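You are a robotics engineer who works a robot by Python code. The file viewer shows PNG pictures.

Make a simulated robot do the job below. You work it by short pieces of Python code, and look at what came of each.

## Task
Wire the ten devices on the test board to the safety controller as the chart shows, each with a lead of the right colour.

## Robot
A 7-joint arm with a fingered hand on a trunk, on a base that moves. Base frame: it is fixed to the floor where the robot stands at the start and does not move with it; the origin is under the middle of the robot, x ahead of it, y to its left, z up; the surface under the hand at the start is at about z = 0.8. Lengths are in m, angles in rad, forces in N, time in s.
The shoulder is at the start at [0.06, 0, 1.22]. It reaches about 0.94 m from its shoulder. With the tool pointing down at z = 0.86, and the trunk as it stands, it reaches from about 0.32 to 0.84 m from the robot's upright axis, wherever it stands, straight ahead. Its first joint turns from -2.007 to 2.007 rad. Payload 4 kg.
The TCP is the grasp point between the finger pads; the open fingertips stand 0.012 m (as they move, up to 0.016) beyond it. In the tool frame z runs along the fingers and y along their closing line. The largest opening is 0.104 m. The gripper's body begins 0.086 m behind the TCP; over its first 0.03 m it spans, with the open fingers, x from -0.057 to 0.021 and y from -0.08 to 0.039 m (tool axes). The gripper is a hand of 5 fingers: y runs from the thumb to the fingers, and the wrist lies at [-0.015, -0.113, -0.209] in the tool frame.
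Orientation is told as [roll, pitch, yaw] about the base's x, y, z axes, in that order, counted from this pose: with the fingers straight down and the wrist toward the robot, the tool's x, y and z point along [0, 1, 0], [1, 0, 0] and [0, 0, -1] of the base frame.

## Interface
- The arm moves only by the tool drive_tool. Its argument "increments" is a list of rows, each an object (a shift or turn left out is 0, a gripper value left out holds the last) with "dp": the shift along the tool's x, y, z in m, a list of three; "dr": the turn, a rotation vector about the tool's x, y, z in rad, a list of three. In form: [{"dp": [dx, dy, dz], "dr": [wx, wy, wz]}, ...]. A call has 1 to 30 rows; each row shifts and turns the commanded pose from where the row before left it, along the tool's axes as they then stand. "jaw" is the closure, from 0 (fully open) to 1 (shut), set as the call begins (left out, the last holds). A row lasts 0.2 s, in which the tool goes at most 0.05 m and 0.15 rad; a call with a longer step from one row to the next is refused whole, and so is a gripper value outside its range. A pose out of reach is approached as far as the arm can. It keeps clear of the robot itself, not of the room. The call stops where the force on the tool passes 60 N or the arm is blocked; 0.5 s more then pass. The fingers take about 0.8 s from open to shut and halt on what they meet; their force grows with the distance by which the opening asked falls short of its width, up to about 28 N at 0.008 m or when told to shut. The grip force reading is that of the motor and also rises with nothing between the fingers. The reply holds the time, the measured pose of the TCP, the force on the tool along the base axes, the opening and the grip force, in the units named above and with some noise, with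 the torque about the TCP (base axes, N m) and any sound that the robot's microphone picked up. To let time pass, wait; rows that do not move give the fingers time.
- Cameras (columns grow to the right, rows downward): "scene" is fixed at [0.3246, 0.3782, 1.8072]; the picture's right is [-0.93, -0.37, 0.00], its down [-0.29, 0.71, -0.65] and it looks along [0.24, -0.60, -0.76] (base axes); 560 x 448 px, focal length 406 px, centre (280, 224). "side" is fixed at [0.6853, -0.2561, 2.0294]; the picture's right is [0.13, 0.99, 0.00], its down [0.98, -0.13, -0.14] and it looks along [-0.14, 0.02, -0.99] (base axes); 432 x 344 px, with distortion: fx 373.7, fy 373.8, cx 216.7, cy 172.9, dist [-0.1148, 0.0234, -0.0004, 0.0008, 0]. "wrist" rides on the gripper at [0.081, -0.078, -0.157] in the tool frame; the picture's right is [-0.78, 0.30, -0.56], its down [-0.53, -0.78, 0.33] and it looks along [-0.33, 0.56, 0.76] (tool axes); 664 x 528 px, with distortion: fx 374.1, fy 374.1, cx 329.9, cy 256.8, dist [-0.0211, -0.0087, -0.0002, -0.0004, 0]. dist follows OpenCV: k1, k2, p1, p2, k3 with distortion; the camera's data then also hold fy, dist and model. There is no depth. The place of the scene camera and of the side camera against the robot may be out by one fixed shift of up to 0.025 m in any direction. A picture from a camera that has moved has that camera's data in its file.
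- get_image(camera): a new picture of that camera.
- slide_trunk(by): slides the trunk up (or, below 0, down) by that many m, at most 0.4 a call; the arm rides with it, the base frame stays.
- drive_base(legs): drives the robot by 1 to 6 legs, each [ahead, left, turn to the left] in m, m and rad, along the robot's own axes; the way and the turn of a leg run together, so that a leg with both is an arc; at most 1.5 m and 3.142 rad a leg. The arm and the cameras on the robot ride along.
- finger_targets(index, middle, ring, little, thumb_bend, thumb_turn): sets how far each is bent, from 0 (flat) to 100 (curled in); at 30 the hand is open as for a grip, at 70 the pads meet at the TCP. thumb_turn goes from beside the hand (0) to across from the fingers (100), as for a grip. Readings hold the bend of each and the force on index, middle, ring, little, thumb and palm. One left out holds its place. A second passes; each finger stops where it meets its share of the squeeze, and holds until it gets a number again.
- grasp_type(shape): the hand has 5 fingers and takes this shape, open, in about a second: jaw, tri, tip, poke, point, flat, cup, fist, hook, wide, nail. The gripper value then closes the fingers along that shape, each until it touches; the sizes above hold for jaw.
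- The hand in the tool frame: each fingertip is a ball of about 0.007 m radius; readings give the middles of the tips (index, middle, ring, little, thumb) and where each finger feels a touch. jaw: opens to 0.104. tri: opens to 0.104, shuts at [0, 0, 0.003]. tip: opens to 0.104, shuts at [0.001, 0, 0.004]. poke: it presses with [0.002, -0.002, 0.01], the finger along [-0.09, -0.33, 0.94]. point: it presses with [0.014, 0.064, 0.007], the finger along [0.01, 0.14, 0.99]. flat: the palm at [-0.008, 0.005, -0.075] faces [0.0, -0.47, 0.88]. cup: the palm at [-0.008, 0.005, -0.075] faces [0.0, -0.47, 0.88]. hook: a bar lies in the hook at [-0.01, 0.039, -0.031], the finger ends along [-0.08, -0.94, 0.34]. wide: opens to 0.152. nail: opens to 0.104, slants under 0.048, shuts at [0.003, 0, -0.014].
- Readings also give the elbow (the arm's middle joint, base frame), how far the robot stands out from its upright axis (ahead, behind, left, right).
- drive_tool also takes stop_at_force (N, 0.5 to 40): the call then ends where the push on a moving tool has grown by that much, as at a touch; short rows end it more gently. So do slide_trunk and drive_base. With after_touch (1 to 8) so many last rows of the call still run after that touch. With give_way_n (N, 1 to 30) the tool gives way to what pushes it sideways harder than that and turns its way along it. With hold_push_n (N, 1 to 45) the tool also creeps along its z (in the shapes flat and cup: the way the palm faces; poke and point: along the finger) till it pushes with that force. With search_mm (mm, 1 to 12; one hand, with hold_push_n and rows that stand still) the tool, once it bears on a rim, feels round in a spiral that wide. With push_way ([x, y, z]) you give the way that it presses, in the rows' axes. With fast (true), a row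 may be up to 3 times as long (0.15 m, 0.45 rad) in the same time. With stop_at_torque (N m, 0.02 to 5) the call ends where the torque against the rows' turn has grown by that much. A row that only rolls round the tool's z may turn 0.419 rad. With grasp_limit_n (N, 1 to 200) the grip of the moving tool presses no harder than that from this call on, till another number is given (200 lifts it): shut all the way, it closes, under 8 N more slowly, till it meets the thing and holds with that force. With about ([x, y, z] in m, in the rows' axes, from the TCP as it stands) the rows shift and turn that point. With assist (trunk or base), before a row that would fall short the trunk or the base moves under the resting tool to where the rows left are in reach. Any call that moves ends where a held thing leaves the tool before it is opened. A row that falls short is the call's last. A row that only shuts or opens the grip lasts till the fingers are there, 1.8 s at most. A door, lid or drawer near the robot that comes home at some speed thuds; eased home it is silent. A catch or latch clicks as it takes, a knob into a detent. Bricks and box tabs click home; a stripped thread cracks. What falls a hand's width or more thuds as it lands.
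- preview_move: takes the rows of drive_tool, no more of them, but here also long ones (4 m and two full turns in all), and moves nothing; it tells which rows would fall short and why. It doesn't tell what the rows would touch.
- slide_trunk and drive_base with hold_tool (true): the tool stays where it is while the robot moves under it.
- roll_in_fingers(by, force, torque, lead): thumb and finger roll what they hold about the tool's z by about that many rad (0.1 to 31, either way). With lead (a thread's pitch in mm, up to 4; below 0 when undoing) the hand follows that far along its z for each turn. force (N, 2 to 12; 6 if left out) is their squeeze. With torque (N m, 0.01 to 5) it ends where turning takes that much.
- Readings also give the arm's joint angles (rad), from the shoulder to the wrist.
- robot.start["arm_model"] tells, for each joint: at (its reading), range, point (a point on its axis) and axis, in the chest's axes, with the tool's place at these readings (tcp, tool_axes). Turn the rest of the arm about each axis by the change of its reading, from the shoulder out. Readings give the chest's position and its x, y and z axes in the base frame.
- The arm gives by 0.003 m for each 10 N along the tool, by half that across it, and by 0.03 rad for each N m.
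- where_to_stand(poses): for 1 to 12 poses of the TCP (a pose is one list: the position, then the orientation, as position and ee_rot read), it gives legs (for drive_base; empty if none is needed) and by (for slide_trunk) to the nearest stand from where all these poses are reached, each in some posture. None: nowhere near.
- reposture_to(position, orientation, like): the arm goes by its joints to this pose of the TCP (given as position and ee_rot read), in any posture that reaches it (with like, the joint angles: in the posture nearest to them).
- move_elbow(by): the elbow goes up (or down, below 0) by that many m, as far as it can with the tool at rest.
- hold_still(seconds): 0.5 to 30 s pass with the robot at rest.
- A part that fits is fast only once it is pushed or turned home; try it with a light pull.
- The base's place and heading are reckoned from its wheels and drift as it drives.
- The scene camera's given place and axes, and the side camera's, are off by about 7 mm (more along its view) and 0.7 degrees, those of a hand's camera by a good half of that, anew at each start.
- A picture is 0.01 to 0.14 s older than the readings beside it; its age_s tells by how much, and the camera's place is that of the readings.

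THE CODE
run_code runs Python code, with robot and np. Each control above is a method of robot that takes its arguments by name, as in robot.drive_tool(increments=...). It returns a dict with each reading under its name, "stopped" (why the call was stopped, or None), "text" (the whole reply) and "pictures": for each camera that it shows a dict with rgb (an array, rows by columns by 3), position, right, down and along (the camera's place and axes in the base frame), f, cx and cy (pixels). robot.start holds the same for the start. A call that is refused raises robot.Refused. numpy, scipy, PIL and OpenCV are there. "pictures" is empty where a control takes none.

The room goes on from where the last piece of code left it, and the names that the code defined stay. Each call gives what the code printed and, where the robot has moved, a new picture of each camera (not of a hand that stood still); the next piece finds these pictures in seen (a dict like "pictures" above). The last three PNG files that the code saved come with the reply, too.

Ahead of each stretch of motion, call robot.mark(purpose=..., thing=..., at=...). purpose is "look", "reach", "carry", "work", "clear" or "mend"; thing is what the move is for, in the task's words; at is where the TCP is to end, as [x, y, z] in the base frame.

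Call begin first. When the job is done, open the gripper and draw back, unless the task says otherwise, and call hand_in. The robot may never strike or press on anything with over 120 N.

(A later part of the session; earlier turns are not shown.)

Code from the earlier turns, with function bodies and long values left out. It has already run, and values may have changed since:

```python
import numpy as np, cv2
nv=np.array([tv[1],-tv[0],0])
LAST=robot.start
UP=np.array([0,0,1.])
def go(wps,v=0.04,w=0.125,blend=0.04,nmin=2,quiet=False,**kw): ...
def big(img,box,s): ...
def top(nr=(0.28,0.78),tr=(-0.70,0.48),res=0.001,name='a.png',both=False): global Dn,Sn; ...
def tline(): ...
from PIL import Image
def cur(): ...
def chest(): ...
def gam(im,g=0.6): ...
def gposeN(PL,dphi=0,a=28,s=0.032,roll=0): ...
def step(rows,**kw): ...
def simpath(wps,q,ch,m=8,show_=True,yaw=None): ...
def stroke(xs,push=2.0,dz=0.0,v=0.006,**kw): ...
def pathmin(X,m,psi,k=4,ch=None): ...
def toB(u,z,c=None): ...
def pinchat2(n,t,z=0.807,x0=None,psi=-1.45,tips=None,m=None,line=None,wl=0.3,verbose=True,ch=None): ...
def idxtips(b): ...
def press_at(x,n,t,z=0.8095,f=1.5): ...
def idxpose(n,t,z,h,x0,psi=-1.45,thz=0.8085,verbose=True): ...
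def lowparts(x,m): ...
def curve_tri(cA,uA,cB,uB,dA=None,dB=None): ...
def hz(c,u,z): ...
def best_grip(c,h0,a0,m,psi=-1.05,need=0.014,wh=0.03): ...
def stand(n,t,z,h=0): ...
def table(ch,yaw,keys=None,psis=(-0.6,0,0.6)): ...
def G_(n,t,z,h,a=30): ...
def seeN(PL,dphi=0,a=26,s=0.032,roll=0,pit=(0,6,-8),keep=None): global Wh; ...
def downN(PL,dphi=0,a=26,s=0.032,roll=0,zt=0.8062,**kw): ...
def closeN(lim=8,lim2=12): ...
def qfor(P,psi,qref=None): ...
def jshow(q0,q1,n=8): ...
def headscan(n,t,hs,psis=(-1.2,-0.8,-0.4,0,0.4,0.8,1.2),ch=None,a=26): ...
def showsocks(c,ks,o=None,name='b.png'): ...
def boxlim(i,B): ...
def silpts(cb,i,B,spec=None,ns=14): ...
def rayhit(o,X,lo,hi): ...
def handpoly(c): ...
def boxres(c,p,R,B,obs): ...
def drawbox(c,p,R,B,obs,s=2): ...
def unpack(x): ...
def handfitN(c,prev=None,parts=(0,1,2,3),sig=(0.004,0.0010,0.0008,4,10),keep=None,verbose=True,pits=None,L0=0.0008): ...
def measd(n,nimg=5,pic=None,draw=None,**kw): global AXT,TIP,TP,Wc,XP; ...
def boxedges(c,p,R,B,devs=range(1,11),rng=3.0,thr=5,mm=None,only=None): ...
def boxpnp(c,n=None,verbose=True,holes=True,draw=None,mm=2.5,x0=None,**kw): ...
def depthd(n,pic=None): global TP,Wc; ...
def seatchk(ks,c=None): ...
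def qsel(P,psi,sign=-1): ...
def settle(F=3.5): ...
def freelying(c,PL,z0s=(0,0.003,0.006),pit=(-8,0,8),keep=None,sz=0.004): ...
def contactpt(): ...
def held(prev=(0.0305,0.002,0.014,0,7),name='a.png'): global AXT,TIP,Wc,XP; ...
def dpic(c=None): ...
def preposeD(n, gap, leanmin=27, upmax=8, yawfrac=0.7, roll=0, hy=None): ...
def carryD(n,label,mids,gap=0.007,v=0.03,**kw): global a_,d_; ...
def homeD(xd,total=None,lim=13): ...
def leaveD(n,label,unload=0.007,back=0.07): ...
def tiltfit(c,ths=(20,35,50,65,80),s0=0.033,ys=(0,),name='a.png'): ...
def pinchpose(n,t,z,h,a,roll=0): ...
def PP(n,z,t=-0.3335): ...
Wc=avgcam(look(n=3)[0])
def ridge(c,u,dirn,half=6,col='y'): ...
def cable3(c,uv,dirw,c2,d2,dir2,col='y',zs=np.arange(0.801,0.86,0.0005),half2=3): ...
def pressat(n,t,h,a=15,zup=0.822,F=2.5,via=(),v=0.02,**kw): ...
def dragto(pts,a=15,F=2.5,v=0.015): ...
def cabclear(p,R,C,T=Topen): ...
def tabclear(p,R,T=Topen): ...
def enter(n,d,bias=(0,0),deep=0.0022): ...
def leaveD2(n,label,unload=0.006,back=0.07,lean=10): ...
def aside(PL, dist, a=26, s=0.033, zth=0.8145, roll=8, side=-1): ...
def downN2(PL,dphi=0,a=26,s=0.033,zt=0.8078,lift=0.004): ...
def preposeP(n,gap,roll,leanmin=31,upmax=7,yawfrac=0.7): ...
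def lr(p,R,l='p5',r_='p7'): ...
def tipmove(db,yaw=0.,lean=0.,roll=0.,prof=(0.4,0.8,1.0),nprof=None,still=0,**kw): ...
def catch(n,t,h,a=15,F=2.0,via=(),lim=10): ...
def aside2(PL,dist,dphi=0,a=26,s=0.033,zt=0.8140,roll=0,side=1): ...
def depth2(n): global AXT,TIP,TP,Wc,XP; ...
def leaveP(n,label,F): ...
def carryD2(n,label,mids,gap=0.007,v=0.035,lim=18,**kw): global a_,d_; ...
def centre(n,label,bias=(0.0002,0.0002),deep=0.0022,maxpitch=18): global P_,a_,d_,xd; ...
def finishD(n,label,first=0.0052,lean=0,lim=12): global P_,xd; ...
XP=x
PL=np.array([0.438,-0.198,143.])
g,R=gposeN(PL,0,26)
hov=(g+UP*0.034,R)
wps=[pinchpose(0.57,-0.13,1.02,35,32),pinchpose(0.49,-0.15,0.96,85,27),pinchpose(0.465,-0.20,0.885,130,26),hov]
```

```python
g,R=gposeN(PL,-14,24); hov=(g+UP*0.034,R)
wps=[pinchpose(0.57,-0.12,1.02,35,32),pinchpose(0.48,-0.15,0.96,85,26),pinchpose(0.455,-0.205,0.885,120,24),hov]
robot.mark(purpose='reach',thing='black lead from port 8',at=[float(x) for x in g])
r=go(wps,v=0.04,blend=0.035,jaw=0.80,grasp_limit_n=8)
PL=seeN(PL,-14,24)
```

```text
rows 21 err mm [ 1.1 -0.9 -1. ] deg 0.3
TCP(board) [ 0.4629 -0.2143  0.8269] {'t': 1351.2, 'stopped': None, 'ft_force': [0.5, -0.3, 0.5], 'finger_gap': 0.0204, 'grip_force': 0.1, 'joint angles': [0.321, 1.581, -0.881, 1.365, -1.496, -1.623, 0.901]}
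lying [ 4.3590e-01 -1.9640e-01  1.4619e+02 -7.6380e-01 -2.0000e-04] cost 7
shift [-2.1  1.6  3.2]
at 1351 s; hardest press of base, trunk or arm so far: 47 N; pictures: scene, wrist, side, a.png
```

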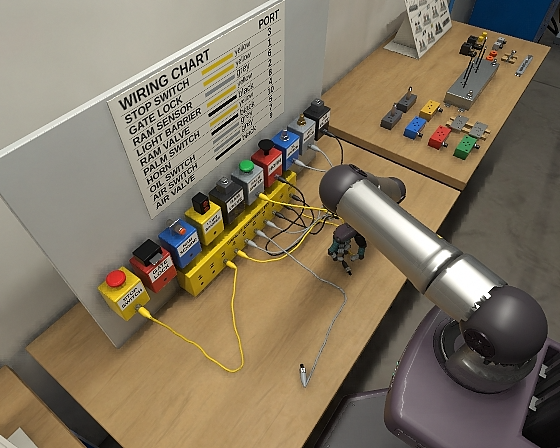

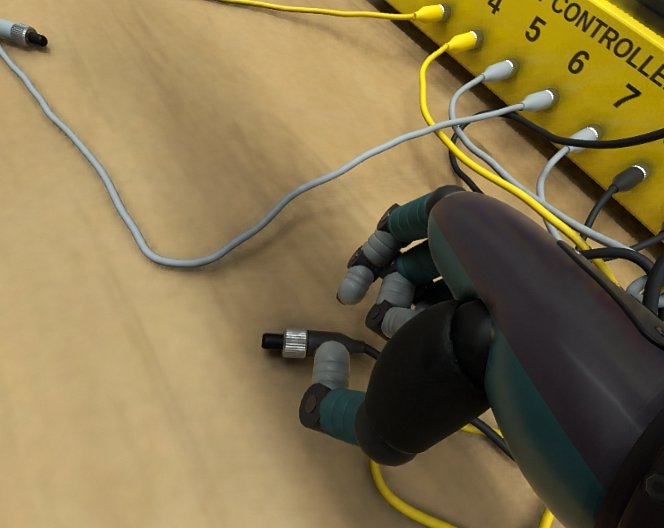

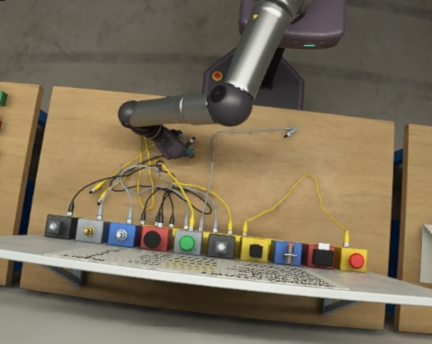

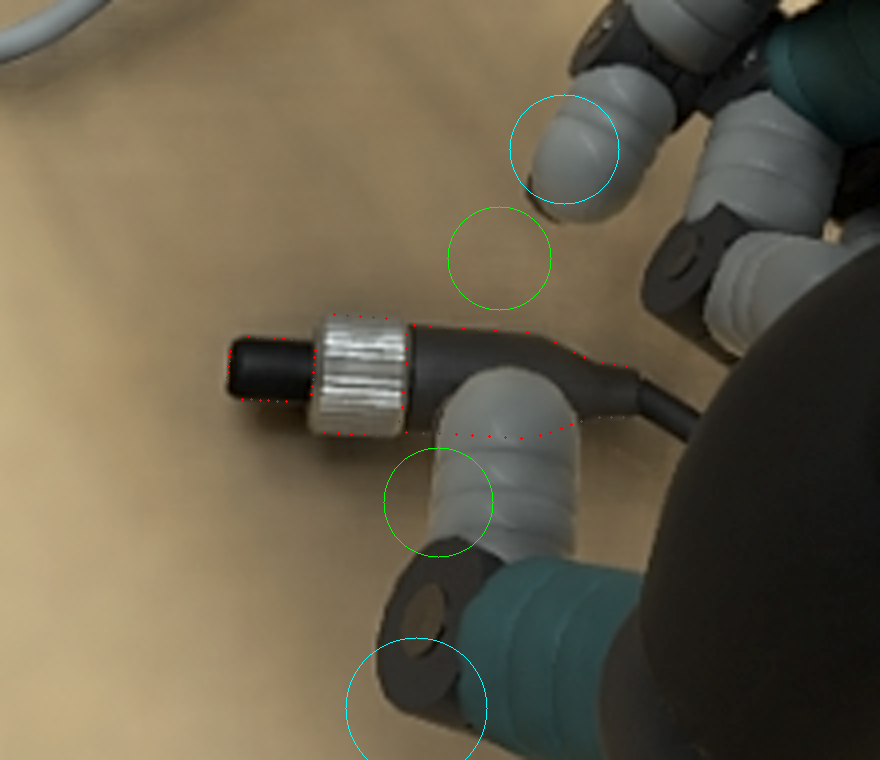

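```python
r=downN(PL,-8,25,s=0.0325,zt=0.8070); settle(F=2.8); r=closeN(); held(); print('delta pic %.1f'%dpic(), LAST['joint angles'])
```

```text
rows 7 err mm [-2.8  0.1  1.1] deg 0.43
TCP(board) [ 0.4577 -0.2118  0.7945] {'t': 1353.1, 'stopped': None, 'ft_force': [0.1, -1.3, 4.1], 'finger_gap': 0.0204, 'grip_force': 0.0, 'joint angles': [0.321, 1.696, -0.895, 1.222, -1.515, -1.635, 0.852]}
F [0.1, -1.3, 4.1] M [-0.01, -0.03, 0.01] [0.3, 1.4, 0.0, 0.0, 2.2, 0.0] touch [[0.4758, -0.2002, 0.8008], [0.4741, -0.222, 0.8127], None, None, [0.4478, -0.2306, 0.8001]] tips [[0.4727, -0.2009, 0.8077], [0.4487, -0.228, 0.8095]]
shut 6.1 0.0102 [8.1, 0.0, 0.0, 0.1, 8.1, 0.0] [0.0, -0.8, 1.7] [0.8082 0.8098]
lift None 5.0 0.0093 [5.9, 0.1, 0.0, 0.0, 5.9, 0.1] [0.8179 0.8197]
   idx [ -4.2 -11.2  12.3] thb [-5.6 14.3 13.9] touch [-4.5 -6.8 14. ] [-4.9  8.3 14.7]
hand: s,L,U,yaw,pitch [30.3  0.9 12.7  8.9  9.7] sd [0.1 0.3 0.6 0.2 0. ] spread [0.2 0.3 0.5 0.8 1.2] 6 finger mid [-4.9  1.6 13.1] cost 24
delta by touch 3.3
delta pic 0.4 [0.309, 1.672, -0.902, 1.25, -1.524, -1.646, 0.848]
at 1356 s; hardest press of base, trunk or arm so far: 47 N; pictures: scene, wrist, side, a.png
```

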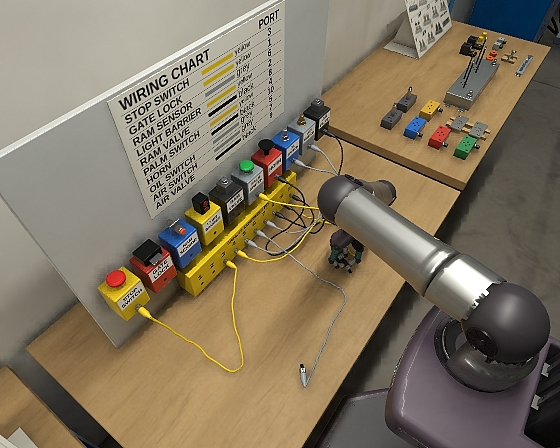

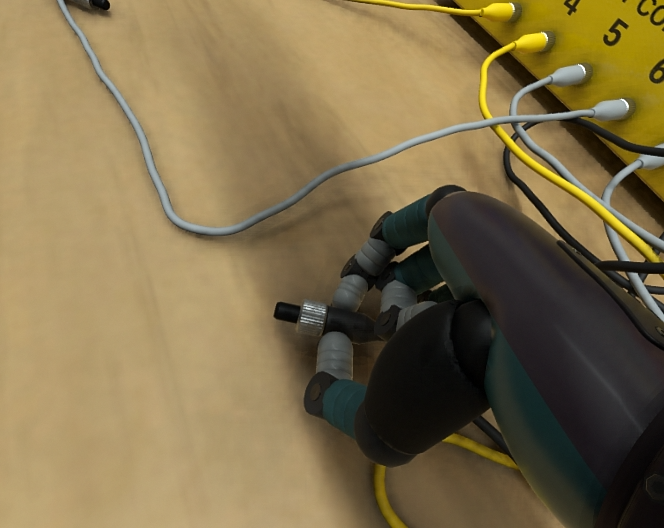

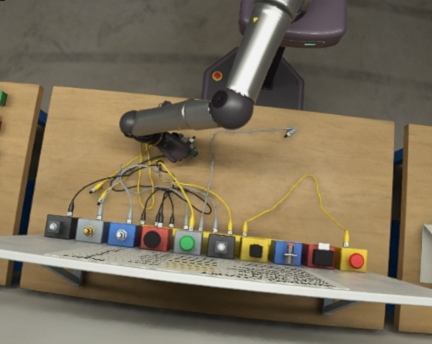

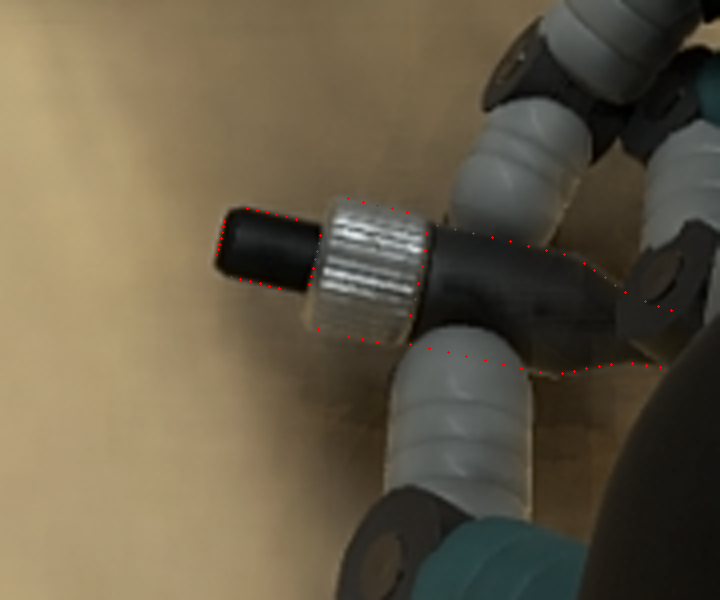

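```python
pp,Rp=preposeD('d5',0.007)
robot.mark(purpose='carry',thing='black lead plug to RAM VALVE',at=[float(x) for x in pp])
mids=[pinchpose(0.455,-0.17,0.85,122,25),pinchpose(0.46,-0.08,0.885,108,24),pinchpose(0.49,0.0,0.92,95,24)]
q=simpath(mids+[pinchpose(0.57,-0.03,0.98,50,27),(pp-0.05*nv+UP*0.006,Rp),(pp,Rp)],np.array(LAST['joint angles']),chest()[0])
r=go(mids,v=0.02,blend=0.03,jaw=1.0,grasp_limit_n=16,stop_at_force=3.5); tline(); held(XP); print('delta pic %.1f'%dpic(),r['finger forces'])
top(nr=(0.28,0.78),tr=(-0.62,0.10),res=0.0006,name='b.png')
```

```text
0 [ 0.455 -0.167  0.836] [ 0.21  1.54 -0.85  1.58 -1.39 -1.59  0.89] margin 0.37 step 0.04 E [ 0.46 -0.06  1.25] W [ 0.41 -0.31  1.02] arm/board 0.240 hand 0.029 chest 0.157
1 [ 0.461 -0.077  0.871] [ 0.    1.36 -0.76  1.96 -1.18 -1.46  0.92] margin 0.43 step 0.05 E [0.46 0.02 1.31] W [ 0.38 -0.21  1.06] arm/board 0.261 hand 0.059 chest 0.124
2 [0.491 0.003 0.906] [-0.22  1.17 -0.67  2.16 -0.92 -1.26  1.06] margin 0.49 step 0.04 E [0.44 0.09 1.38] W [ 0.39 -0.11  1.09] arm/board 0.283 hand 0.095 chest 0.127
3 [ 0.573 -0.028  0.966] [-0.39  0.92 -0.63  2.21 -0.39 -0.72  1.45] margin 0.43 step 0.09 E [0.38 0.13 1.45] W [ 0.42 -0.04  1.15] arm/board 0.282 hand 0.133 chest 0.138
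4 [ 0.656 -0.077  0.979] [-0.77  1.22 -0.98  1.74  0.36  0.34  1.86] margin 0.47 step 0.16 E [0.36 0.25 1.36] W [0.56 0.05 1.16] arm/board 0.143 hand 0.087 chest 0.174
5 [ 0.706 -0.077  0.973] [-0.69  1.29 -0.98  1.55  0.36  0.44  1.88] margin 0.93 step 0.03 E [0.38 0.23 1.34] W [0.61 0.05 1.15] arm/board 0.095 hand 0.037 chest 0.221
rows 14 err mm [ 1.1 -0.3 -0.3] deg 0.27
TCP(board) [0.4924 0.0026 0.906 ] {'t': 1367.2, 'stopped': None, 'ft_force': [0.3, 0.5, -0.1], 'finger_gap': 0.0093, 'grip_force': 7.1, 'joint angles': [-0.215, 1.164, -0.667, 2.155, -0.935, -1.251, 1.068]}
   idx [ -4.1 -10.6  12. ] thb [-5.6 14.3 13.9] touch [-4.8 -6.6 13.1] [-5.3  7.4 13.6]
hand: s,L,U,yaw,pitch [29.7  1.6 14.6  5.7  8.7] sd [0.1 0.2 0.5 0.3 0.7] spread [0.1 0.3 0.5 0.4 0.9] 8 finger mid [-4.8  1.8 13. ] cost 19
delta by touch 1.1
delta pic 1.9 [7.0, 0.0, 0.0, 0.1, 7.1, 0.1]
at 1367 s; hardest press of base, trunk or arm so far: 47 N; pictures: scene, wrist, side, a.png, b.png
```

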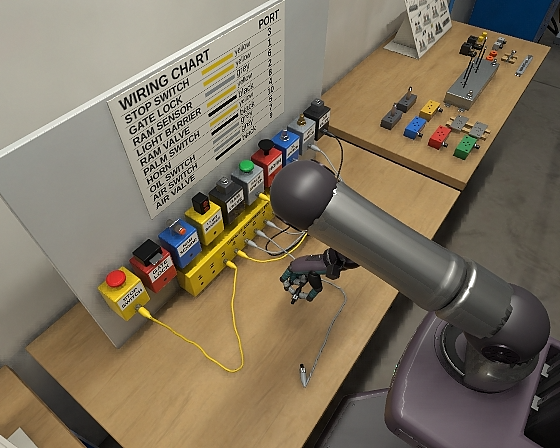

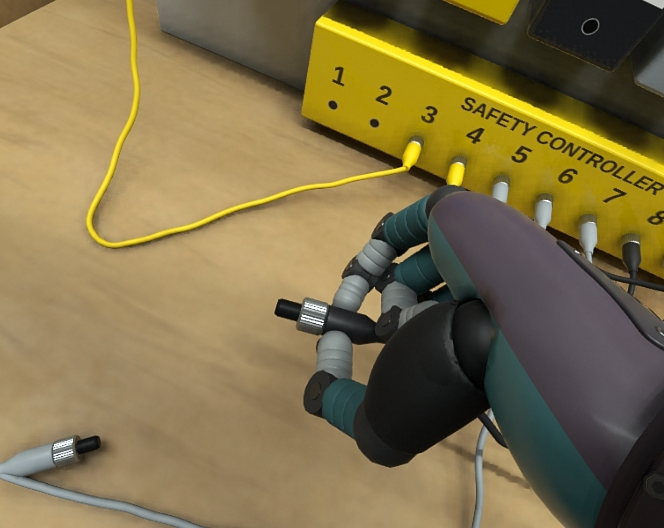

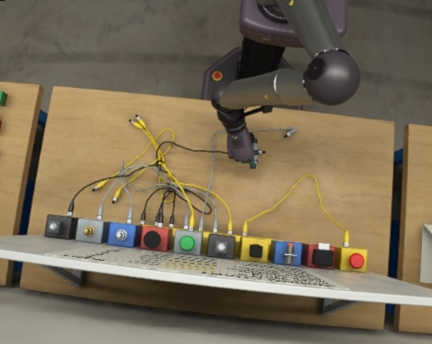

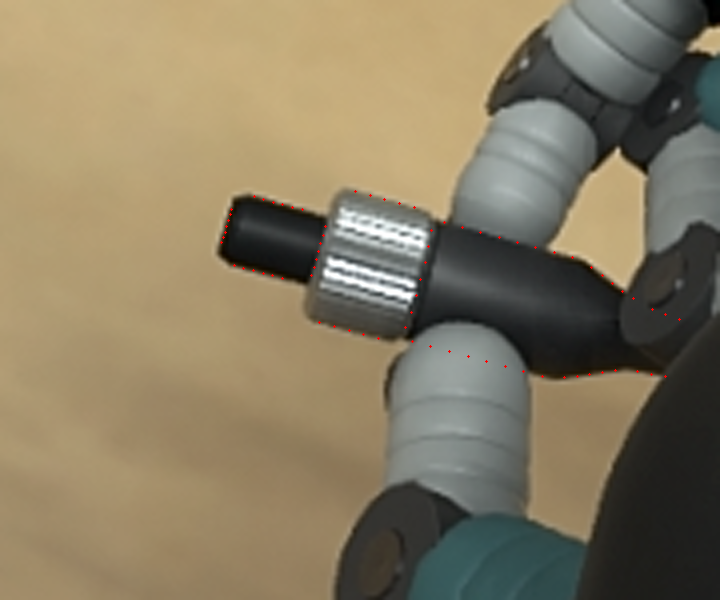

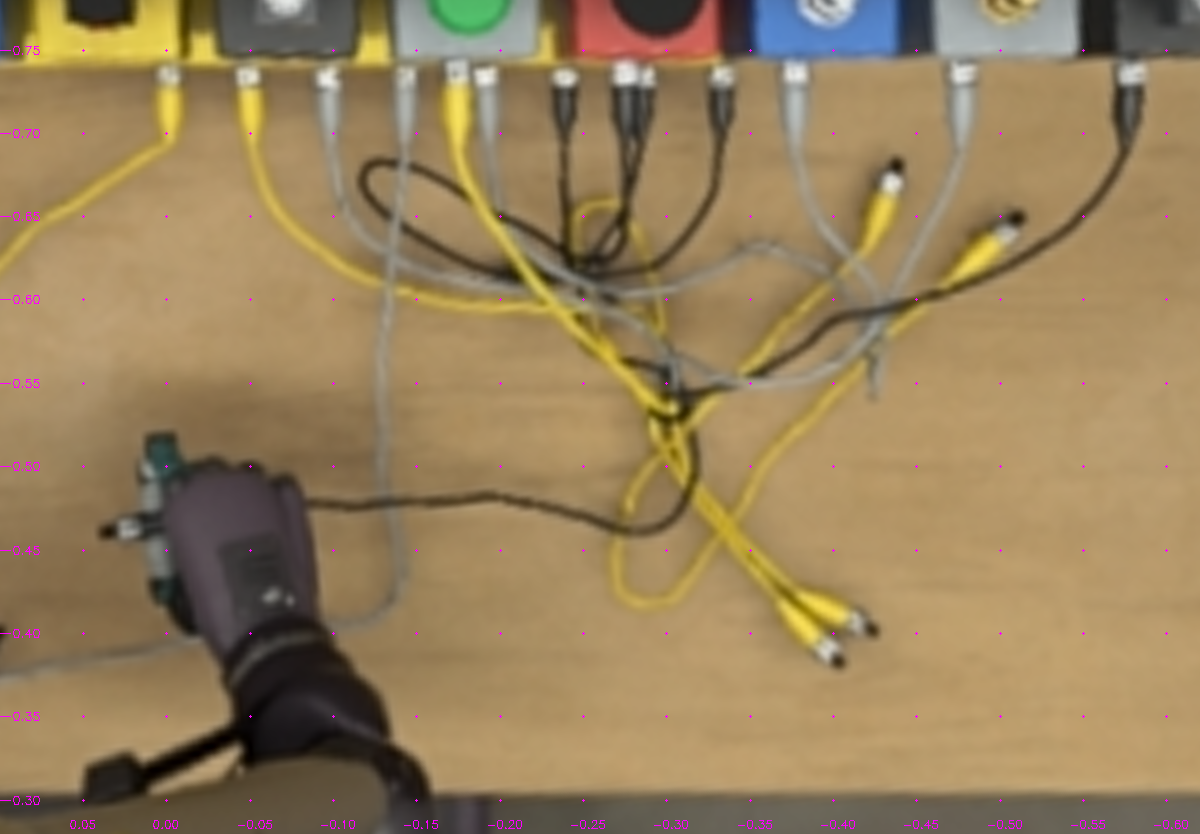

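```python
r=carryD2('d5','black lead plug to RAM VALVE',[pinchpose(0.56,-0.03,0.975,52,27)],v=0.028)
print(LAST['ft_force'],LAST['finger forces'])
```

```text
clear 0.038 plugs (36.8, 'index')
end q [-0.68  1.29 -0.97  1.56  0.37  0.4   1.83]
rows 18 err mm [ 0.1 -1.8  0.1] deg 0.25
TCP(board) [ 0.7062 -0.0793  0.9719] {'t': 1371.4, 'stopped': None, 'ft_force': [-0.2, 0.3, -1.2], 'finger_gap': 0.0087, 'grip_force': 7.8, 'joint angles': [-0.681, 1.258, -0.972, 1.578, 0.353, 0.396, 1.831]}
   idx [ -4.8 -11.5  14.3] thb [-5.6 14.3 13.9] touch [-5.3 -5.6 13. ] [-6.7  8.2 13.9]
hand: s,L,U,yaw,pitch [30.1  2.1 15.   4.6  8.7] sd [0.1 0.2 0.4 0.3 0.6] spread [0.1 0.1 0.3 0.3 0.7] 6 finger mid [-5.2  1.4 14.1] cost 23
boxpnp n=121 score 102 holes {} shift [-1.4  0.4  0.2] mrad [0.6 1.4 0.8] sd [0.05 0.08 0.09]
socket - tip [ 8.5  1.3 -0.8] yaw/pitch [-0.4  2.9] hand yaw -5.0 lean 27.1 cam 0.011
delta pic -0.1
[-0.2, 0.3, -1.2] [8.0, 0.0, 0.0, 0.0, 7.9, 0.0]
at 1372 s; hardest press of base, trunk or arm so far: 47 N; pictures: scene, wrist, side, a.png
```

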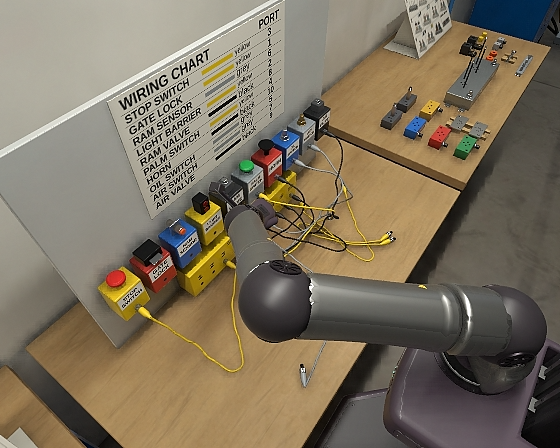

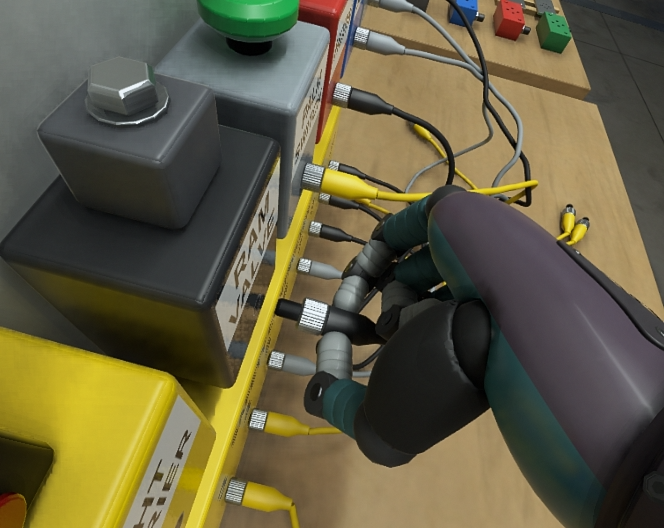

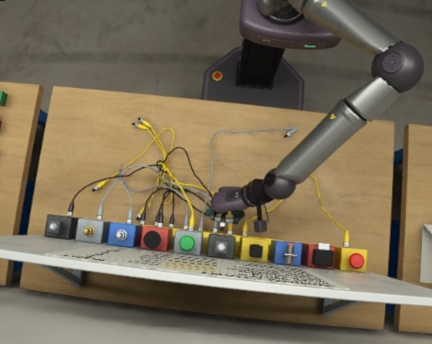

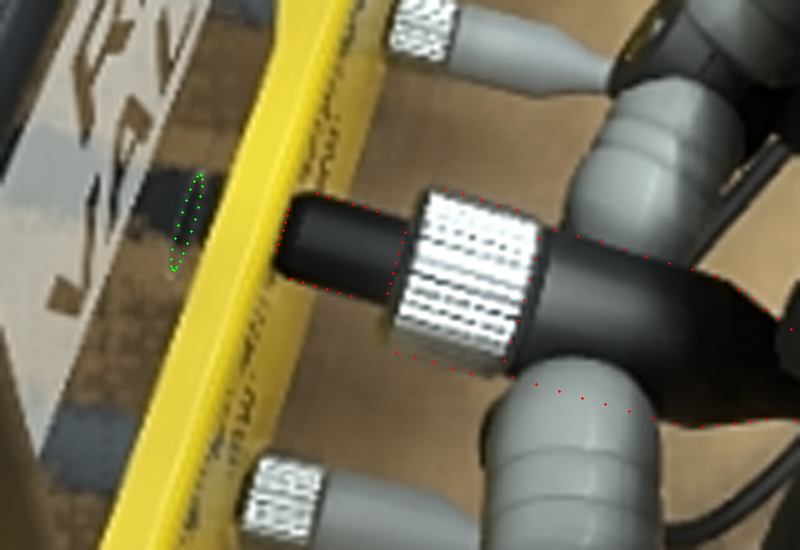

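```python
xd=centre('d5','black lead plug in RAM VALVE'); print(LAST['ft_force'],LAST['finger forces'])
```

```text
F [-0.   0.5  0.7] grip 8.0 [8.0, 0.0, 0.1, 0.1, 8.0, 0.0] None HEARD None
   idx [ -4.8 -11.5  14.3] thb [-5.6 14.3 13.9] touch [-5.2 -5.  13.7] [-5.8  7.7 14.7]
hand: s,L,U,yaw,pitch [30.   1.9 14.6  4.2  7.9] sd [0.1 0.2 0.4 0.3 0.6] spread [0.1 0.1 0.3 0.4 0.9] 4 finger mid [-5.2  1.4 14.1] cost 23
boxpnp n=122 score 104 holes {} shift [-0.9 -0.1  0. ] mrad [0.1 0.7 0.6] sd [0.05 0.09 0.09]
socket - tip [4.5 0.5 0.4] yaw/pitch [-0.8  2.1] hand yaw -5.0 lean 27.2 cam 0.007
adv [4.9 1.  1.9] F [-2.1 -0.  -0.8] grip 8.5 None HEARD None
   idx [ -4.8 -11.5  14.3] thb [-5.6 14.3 13.9] touch [-5.5 -6.4 12.4] [-4.9  7.5 14.1]
boxpnp n=122 score 99 holes {} shift [-0.6 -0.  -0.7] mrad [-0.2  0.8  0.4] sd [0.05 0.1  0.09]
   axis at pinch-socket [-29.    1.1  -1. ] depth by s 0.9 | depth,yaw,pitch,t,z [-0.7  0.3  2.6  1.1 -0.2] cost 28
[-2.0, 0.5, -0.8] [8.1, 0.0, 0.1, 0.0, 8.1, 0.0]
at 1374 s; hardest press of base, trunk or arm so far: 47 N; pictures: scene, wrist, side, a.png, b.png
```

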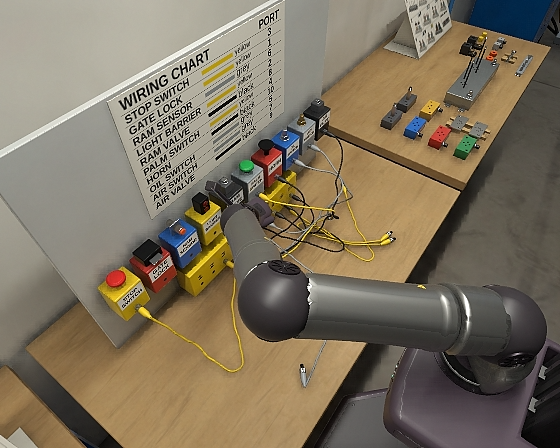

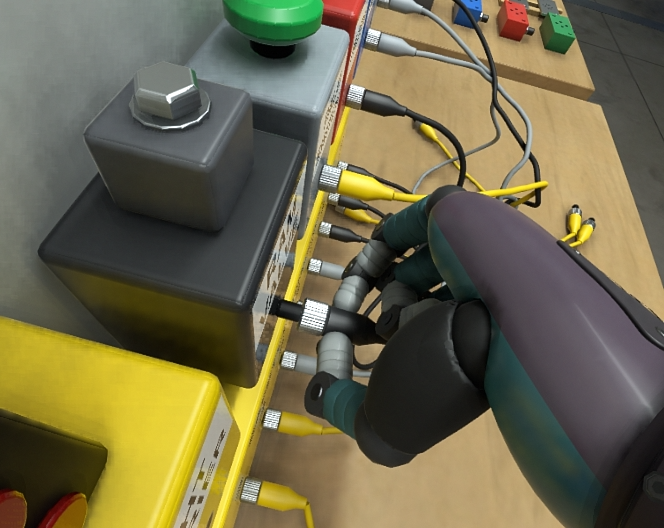

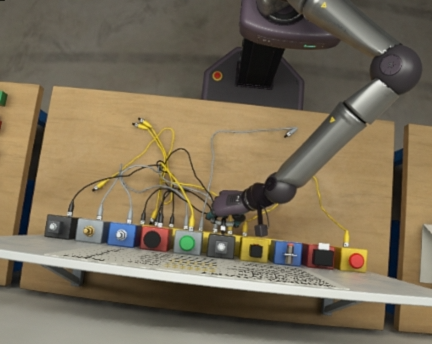

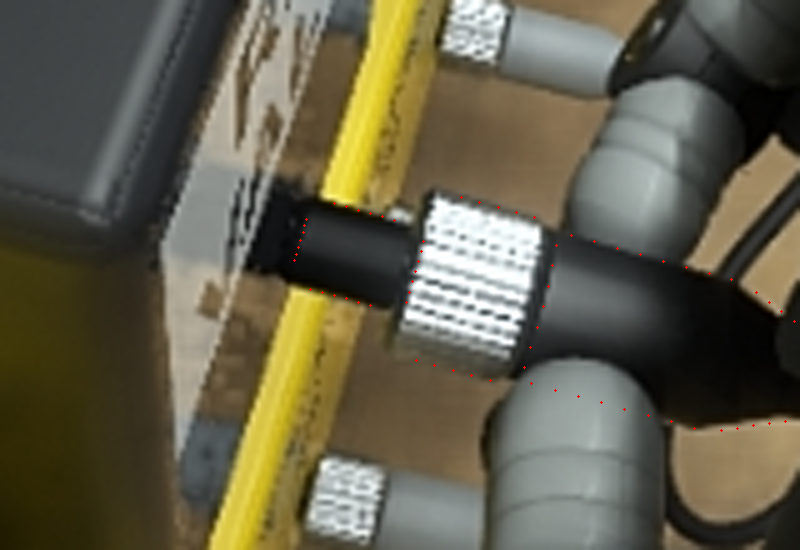

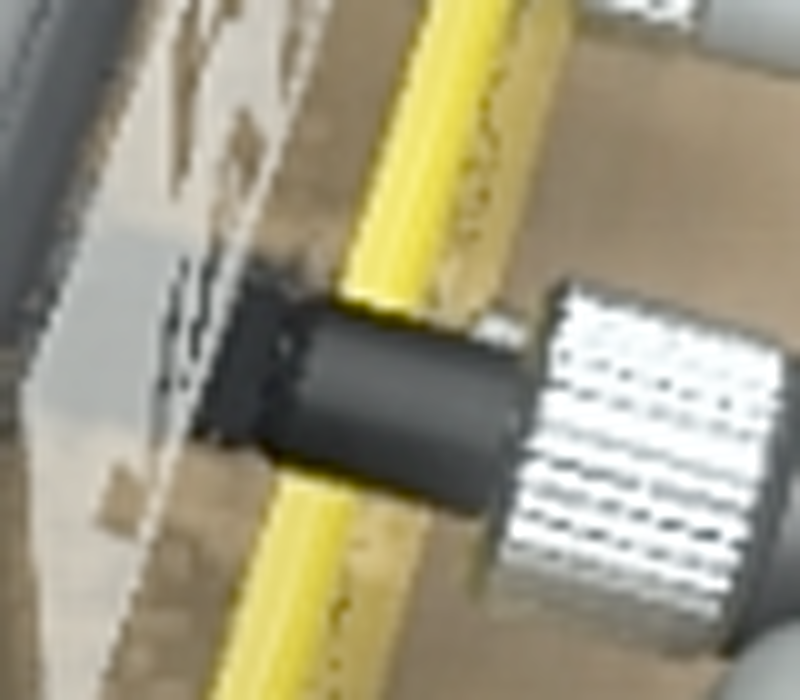

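```python
r=finishD('d5','black lead plug in RAM VALVE',lean=0)
```

```text
pinch adv [ 3.9 -3.5  0. ] F [-10.1  -0.3  -2.4] grip 11.7 None HEARD None cam -0.003 (32.2, 'index')
   idx [ -4.8 -11.5  14.3] thb [-8.4 13.4 13.3] touch [-5.  -6.6 13.7] [-4.8  8.3 12.6]
boxpnp n=121 score 93 holes {} shift [-0.9  0.1 -0.1] mrad [-1.4  1.2  0.4] sd [0.05 0.1  0.09]
   axis at pinch-socket [-27.8  -1.6  -0.2] depth by s 2.2 | depth,yaw,pitch,t,z [0.8 6.1 1.1 1.  0. ] cost 27
check first
at 1375 s; hardest press of base, trunk or arm so far: 47 N; pictures: scene, wrist, side, a.png
```

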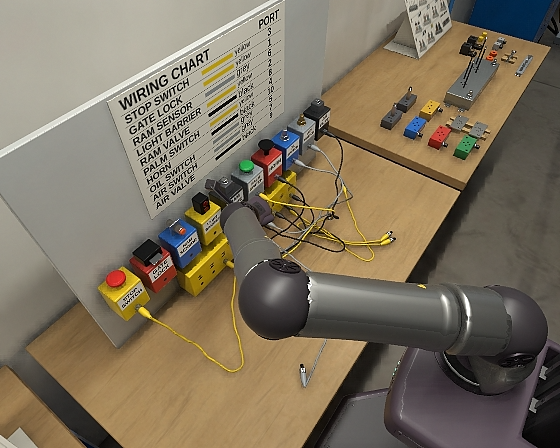

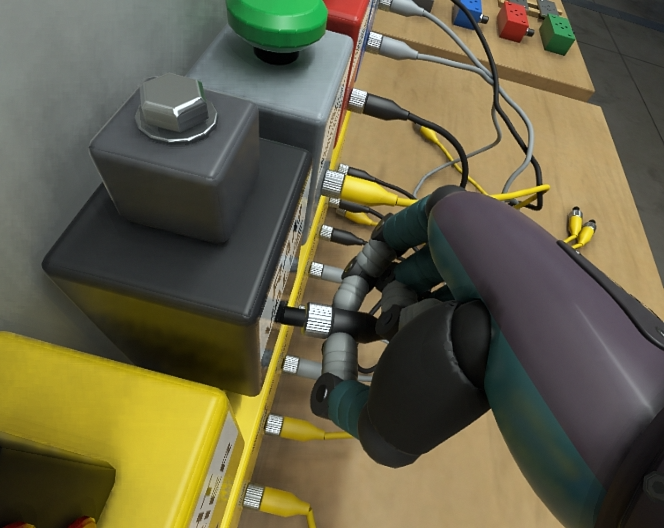

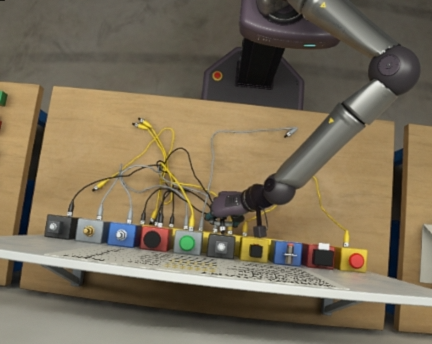

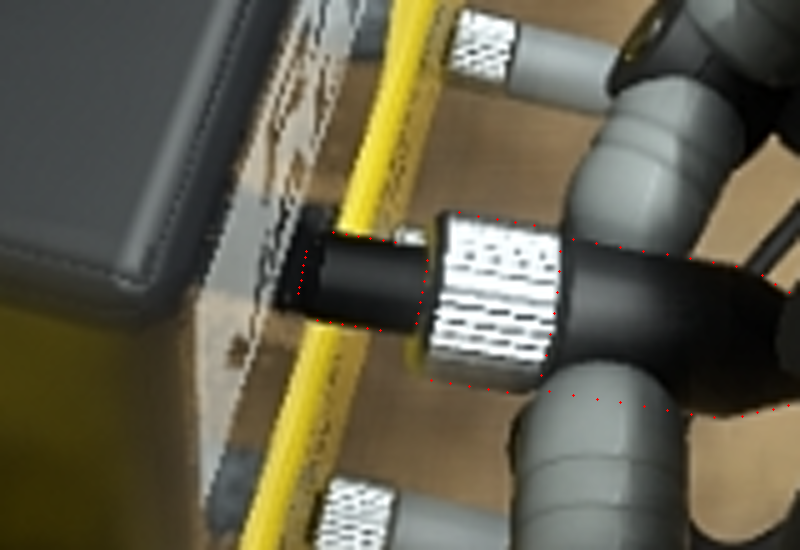

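```python
robot.mark(purpose='mend',thing='black lead plug in RAM VALVE',at=[float(x) for x in cur()[0]-nv*0.006])
r=step([[-0.003,0.0005,0],[-0.003,0.0005,0],[-0.0015,0,0]],jaw=1.0,grasp_limit_n=16); d_,a_=measd('d5',nimg=5); print('delta pic %.1f'%dpic())
Image.fromarray(big(gam(Wc['rgb']),(240,270,330,340),10)).save('b.png')
```

```text
adv [-3.1  2.9  0.8] F [-1.8  0.1 -0.4] grip 7.3 None HEARD None
   idx [ -4.1 -10.1  14.4] thb [-6.5 14.3 14.2] touch [-4.5 -5.9 13.5] [-5.   7.4 14. ]
hand: s,L,U,yaw,pitch [29.9  2.1 15.4  5.5  8.6] sd [0.1 0.2 0.5 0.1 0. ] spread [0.  0.1 0.2 0.3 0.8] 2 finger mid [-5.3  2.1 14.3] cost 24
boxpnp n=123 score 97 holes {} shift [-1.6  0.  -0.3] mrad [-0.1  0.1  0. ] sd [0.05 0.1  0.1 ]
socket - tip [-0.6 -1.2 -2.9] yaw/pitch [0.5 2.8] hand yaw -5.0 lean 27.2 cam 0.002
delta pic 1.1
at 1376 s; hardest press of base, trunk or arm so far: 47 N; pictures: scene, wrist, side, a.png, b.png
```

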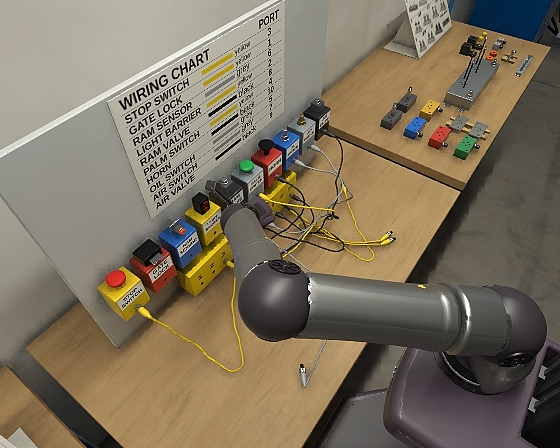

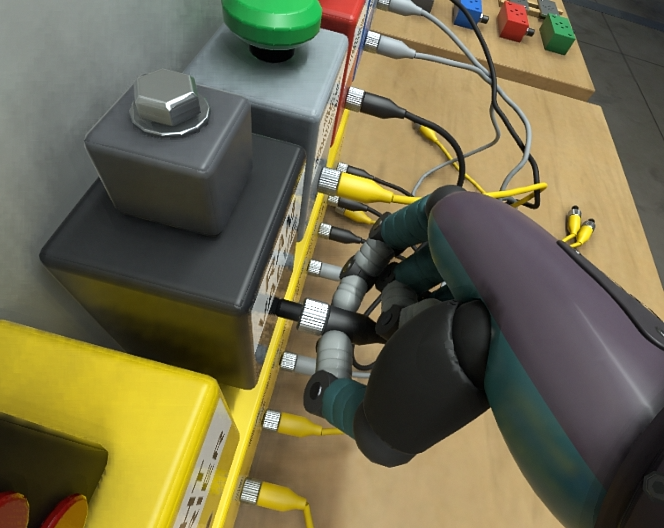

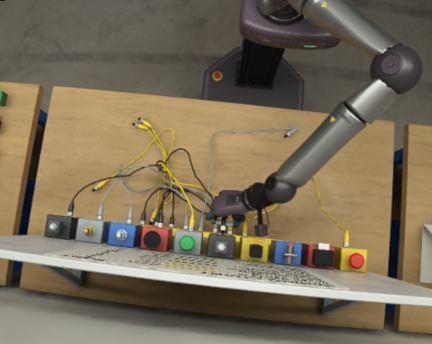

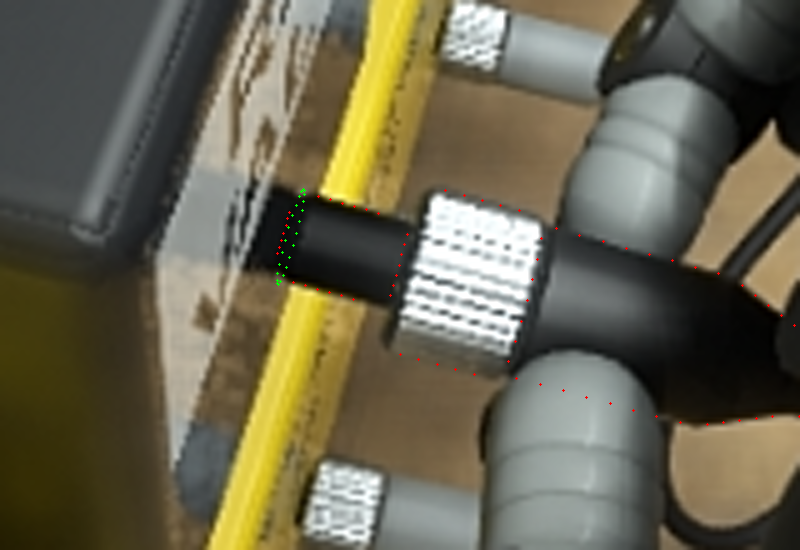

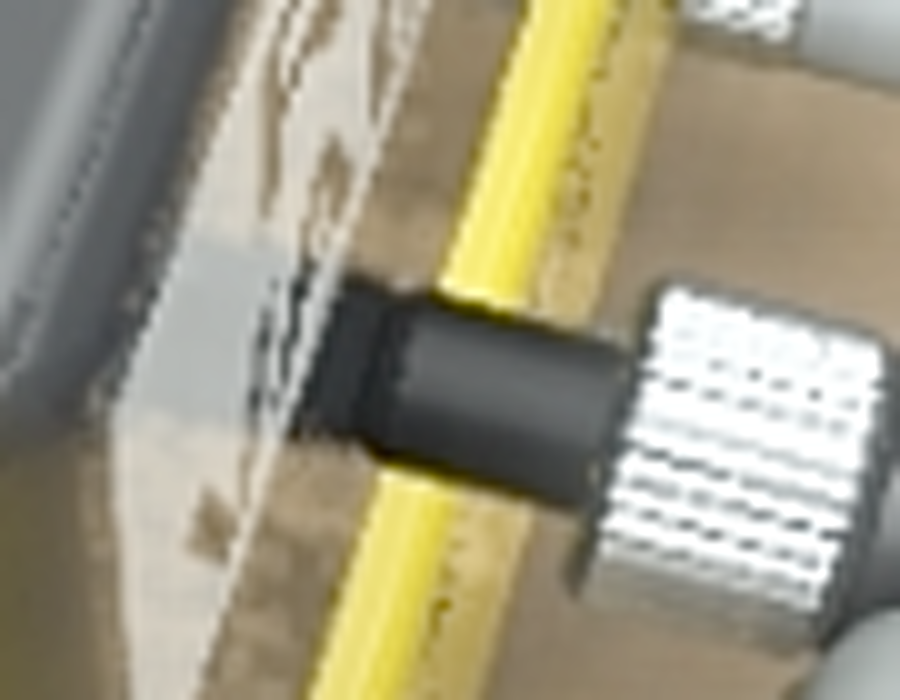

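```python
r=step([[-0.0025,0,0],[-0.0012,-0.0006,-0.0015],[0,-0.0006,-0.0014]]); d_,a_=measd('d5',nimg=6); print('delta pic %.1f'%dpic())
Image.fromarray(big(gam(Wc['rgb']),(240,270,330,340),10)).save('b.png')
```

```text
adv [-3.8 -1.  -3. ] F [-0.4 -0.8 -0.6] grip 7.2 None HEARD None
   idx [ -2.6 -11.3  13.3] thb [-5.4 13.8 14.2] touch [-4.7 -6.7 13.7] [-5.5  7.8 14.1]
hand: s,L,U,yaw,pitch [28.9  1.9 15.   2.9  9.9] sd [0.1 0.2 0.5 0.3 0.6] spread [0. 0. 0. 0. 0.] 1 finger mid [-4.   1.3 13.8] cost 25
boxpnp n=124 score 100 holes {} shift [-1.4  0.5 -0.1] mrad [ 0.3 -0.4 -0.5] sd [0.05 0.09 0.09]
socket - tip [ 2.4  1.4 -0.5] yaw/pitch [-2.1  4.1] hand yaw -5.0 lean 27.2 cam 0.005
delta pic 0.3
at 1377 s; hardest press of base, trunk or arm so far: 47 N; pictures: scene, wrist, side, a.png, b.png
```

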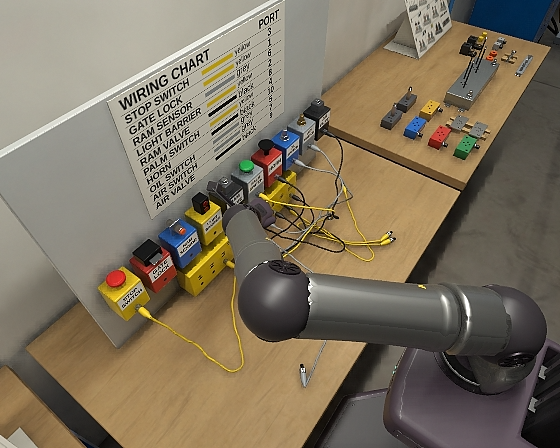

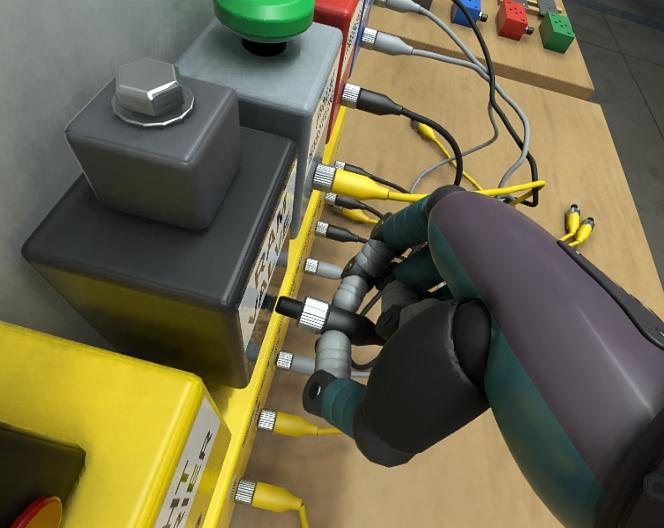

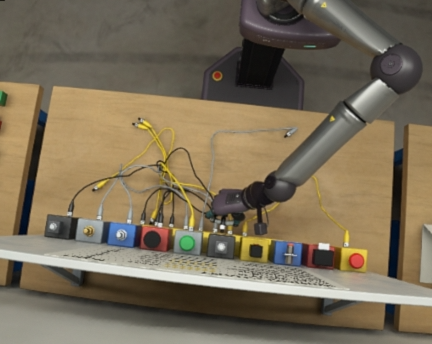

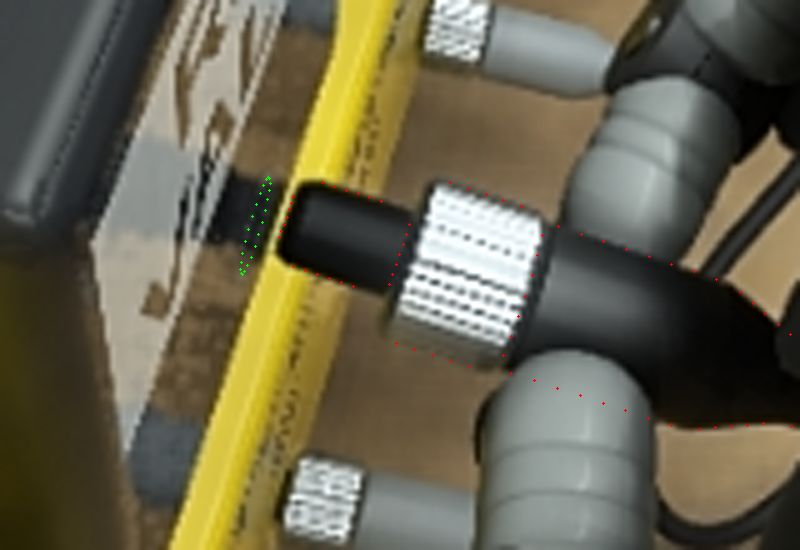

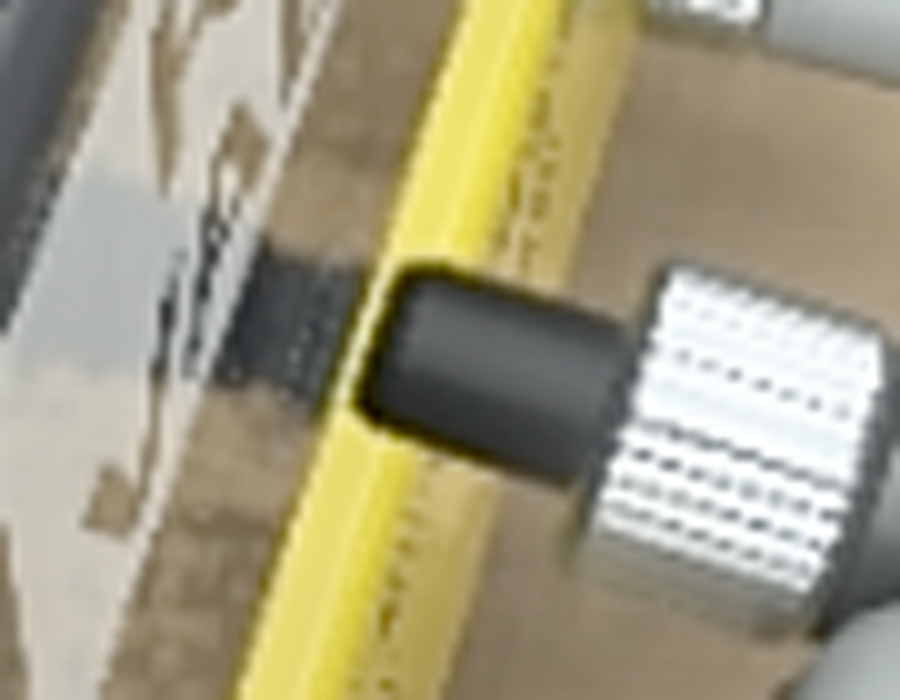

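```python
robot.mark(purpose='work',thing='black lead plug in RAM VALVE',at=[float(x) for x in cur()[0]+nv*0.013])
r=step([[0.0008,0.0009,-0.0008],[0.0014,0.0002,-0.0002],[0.0014,0,0],[0.0014,0,0]])
xd,P_=depth2('d5'); Image.fromarray(big(gam(Wc['rgb']),(240,270,330,340),10)).save('b.png')
```

```text
adv [ 3.9  0.9 -1.3] F [-1.2  0.2 -0.6] grip 7.5 None HEARD None
   idx [ -2.6 -11.3  13.3] thb [-5.4 13.8 14.2] touch [-5.2 -6.7 14.2] [-5.4  8.2 14.2]
boxpnp n=118 score 97 holes {} shift [-1.   0.   0.5] mrad [-0.3  0.8 -0. ] sd [0.05 0.1  0.09]
   axis at pinch-socket [-27.4   0.4  -2.5] depth by s 1.3 | depth,yaw,pitch,t,z [ 1.3 -1.2  4.4  0.1 -0. ] cost 23
at 1378 s; hardest press of base, trunk or arm so far: 47 N; pictures: scene, wrist, side, a.png, b.png
```

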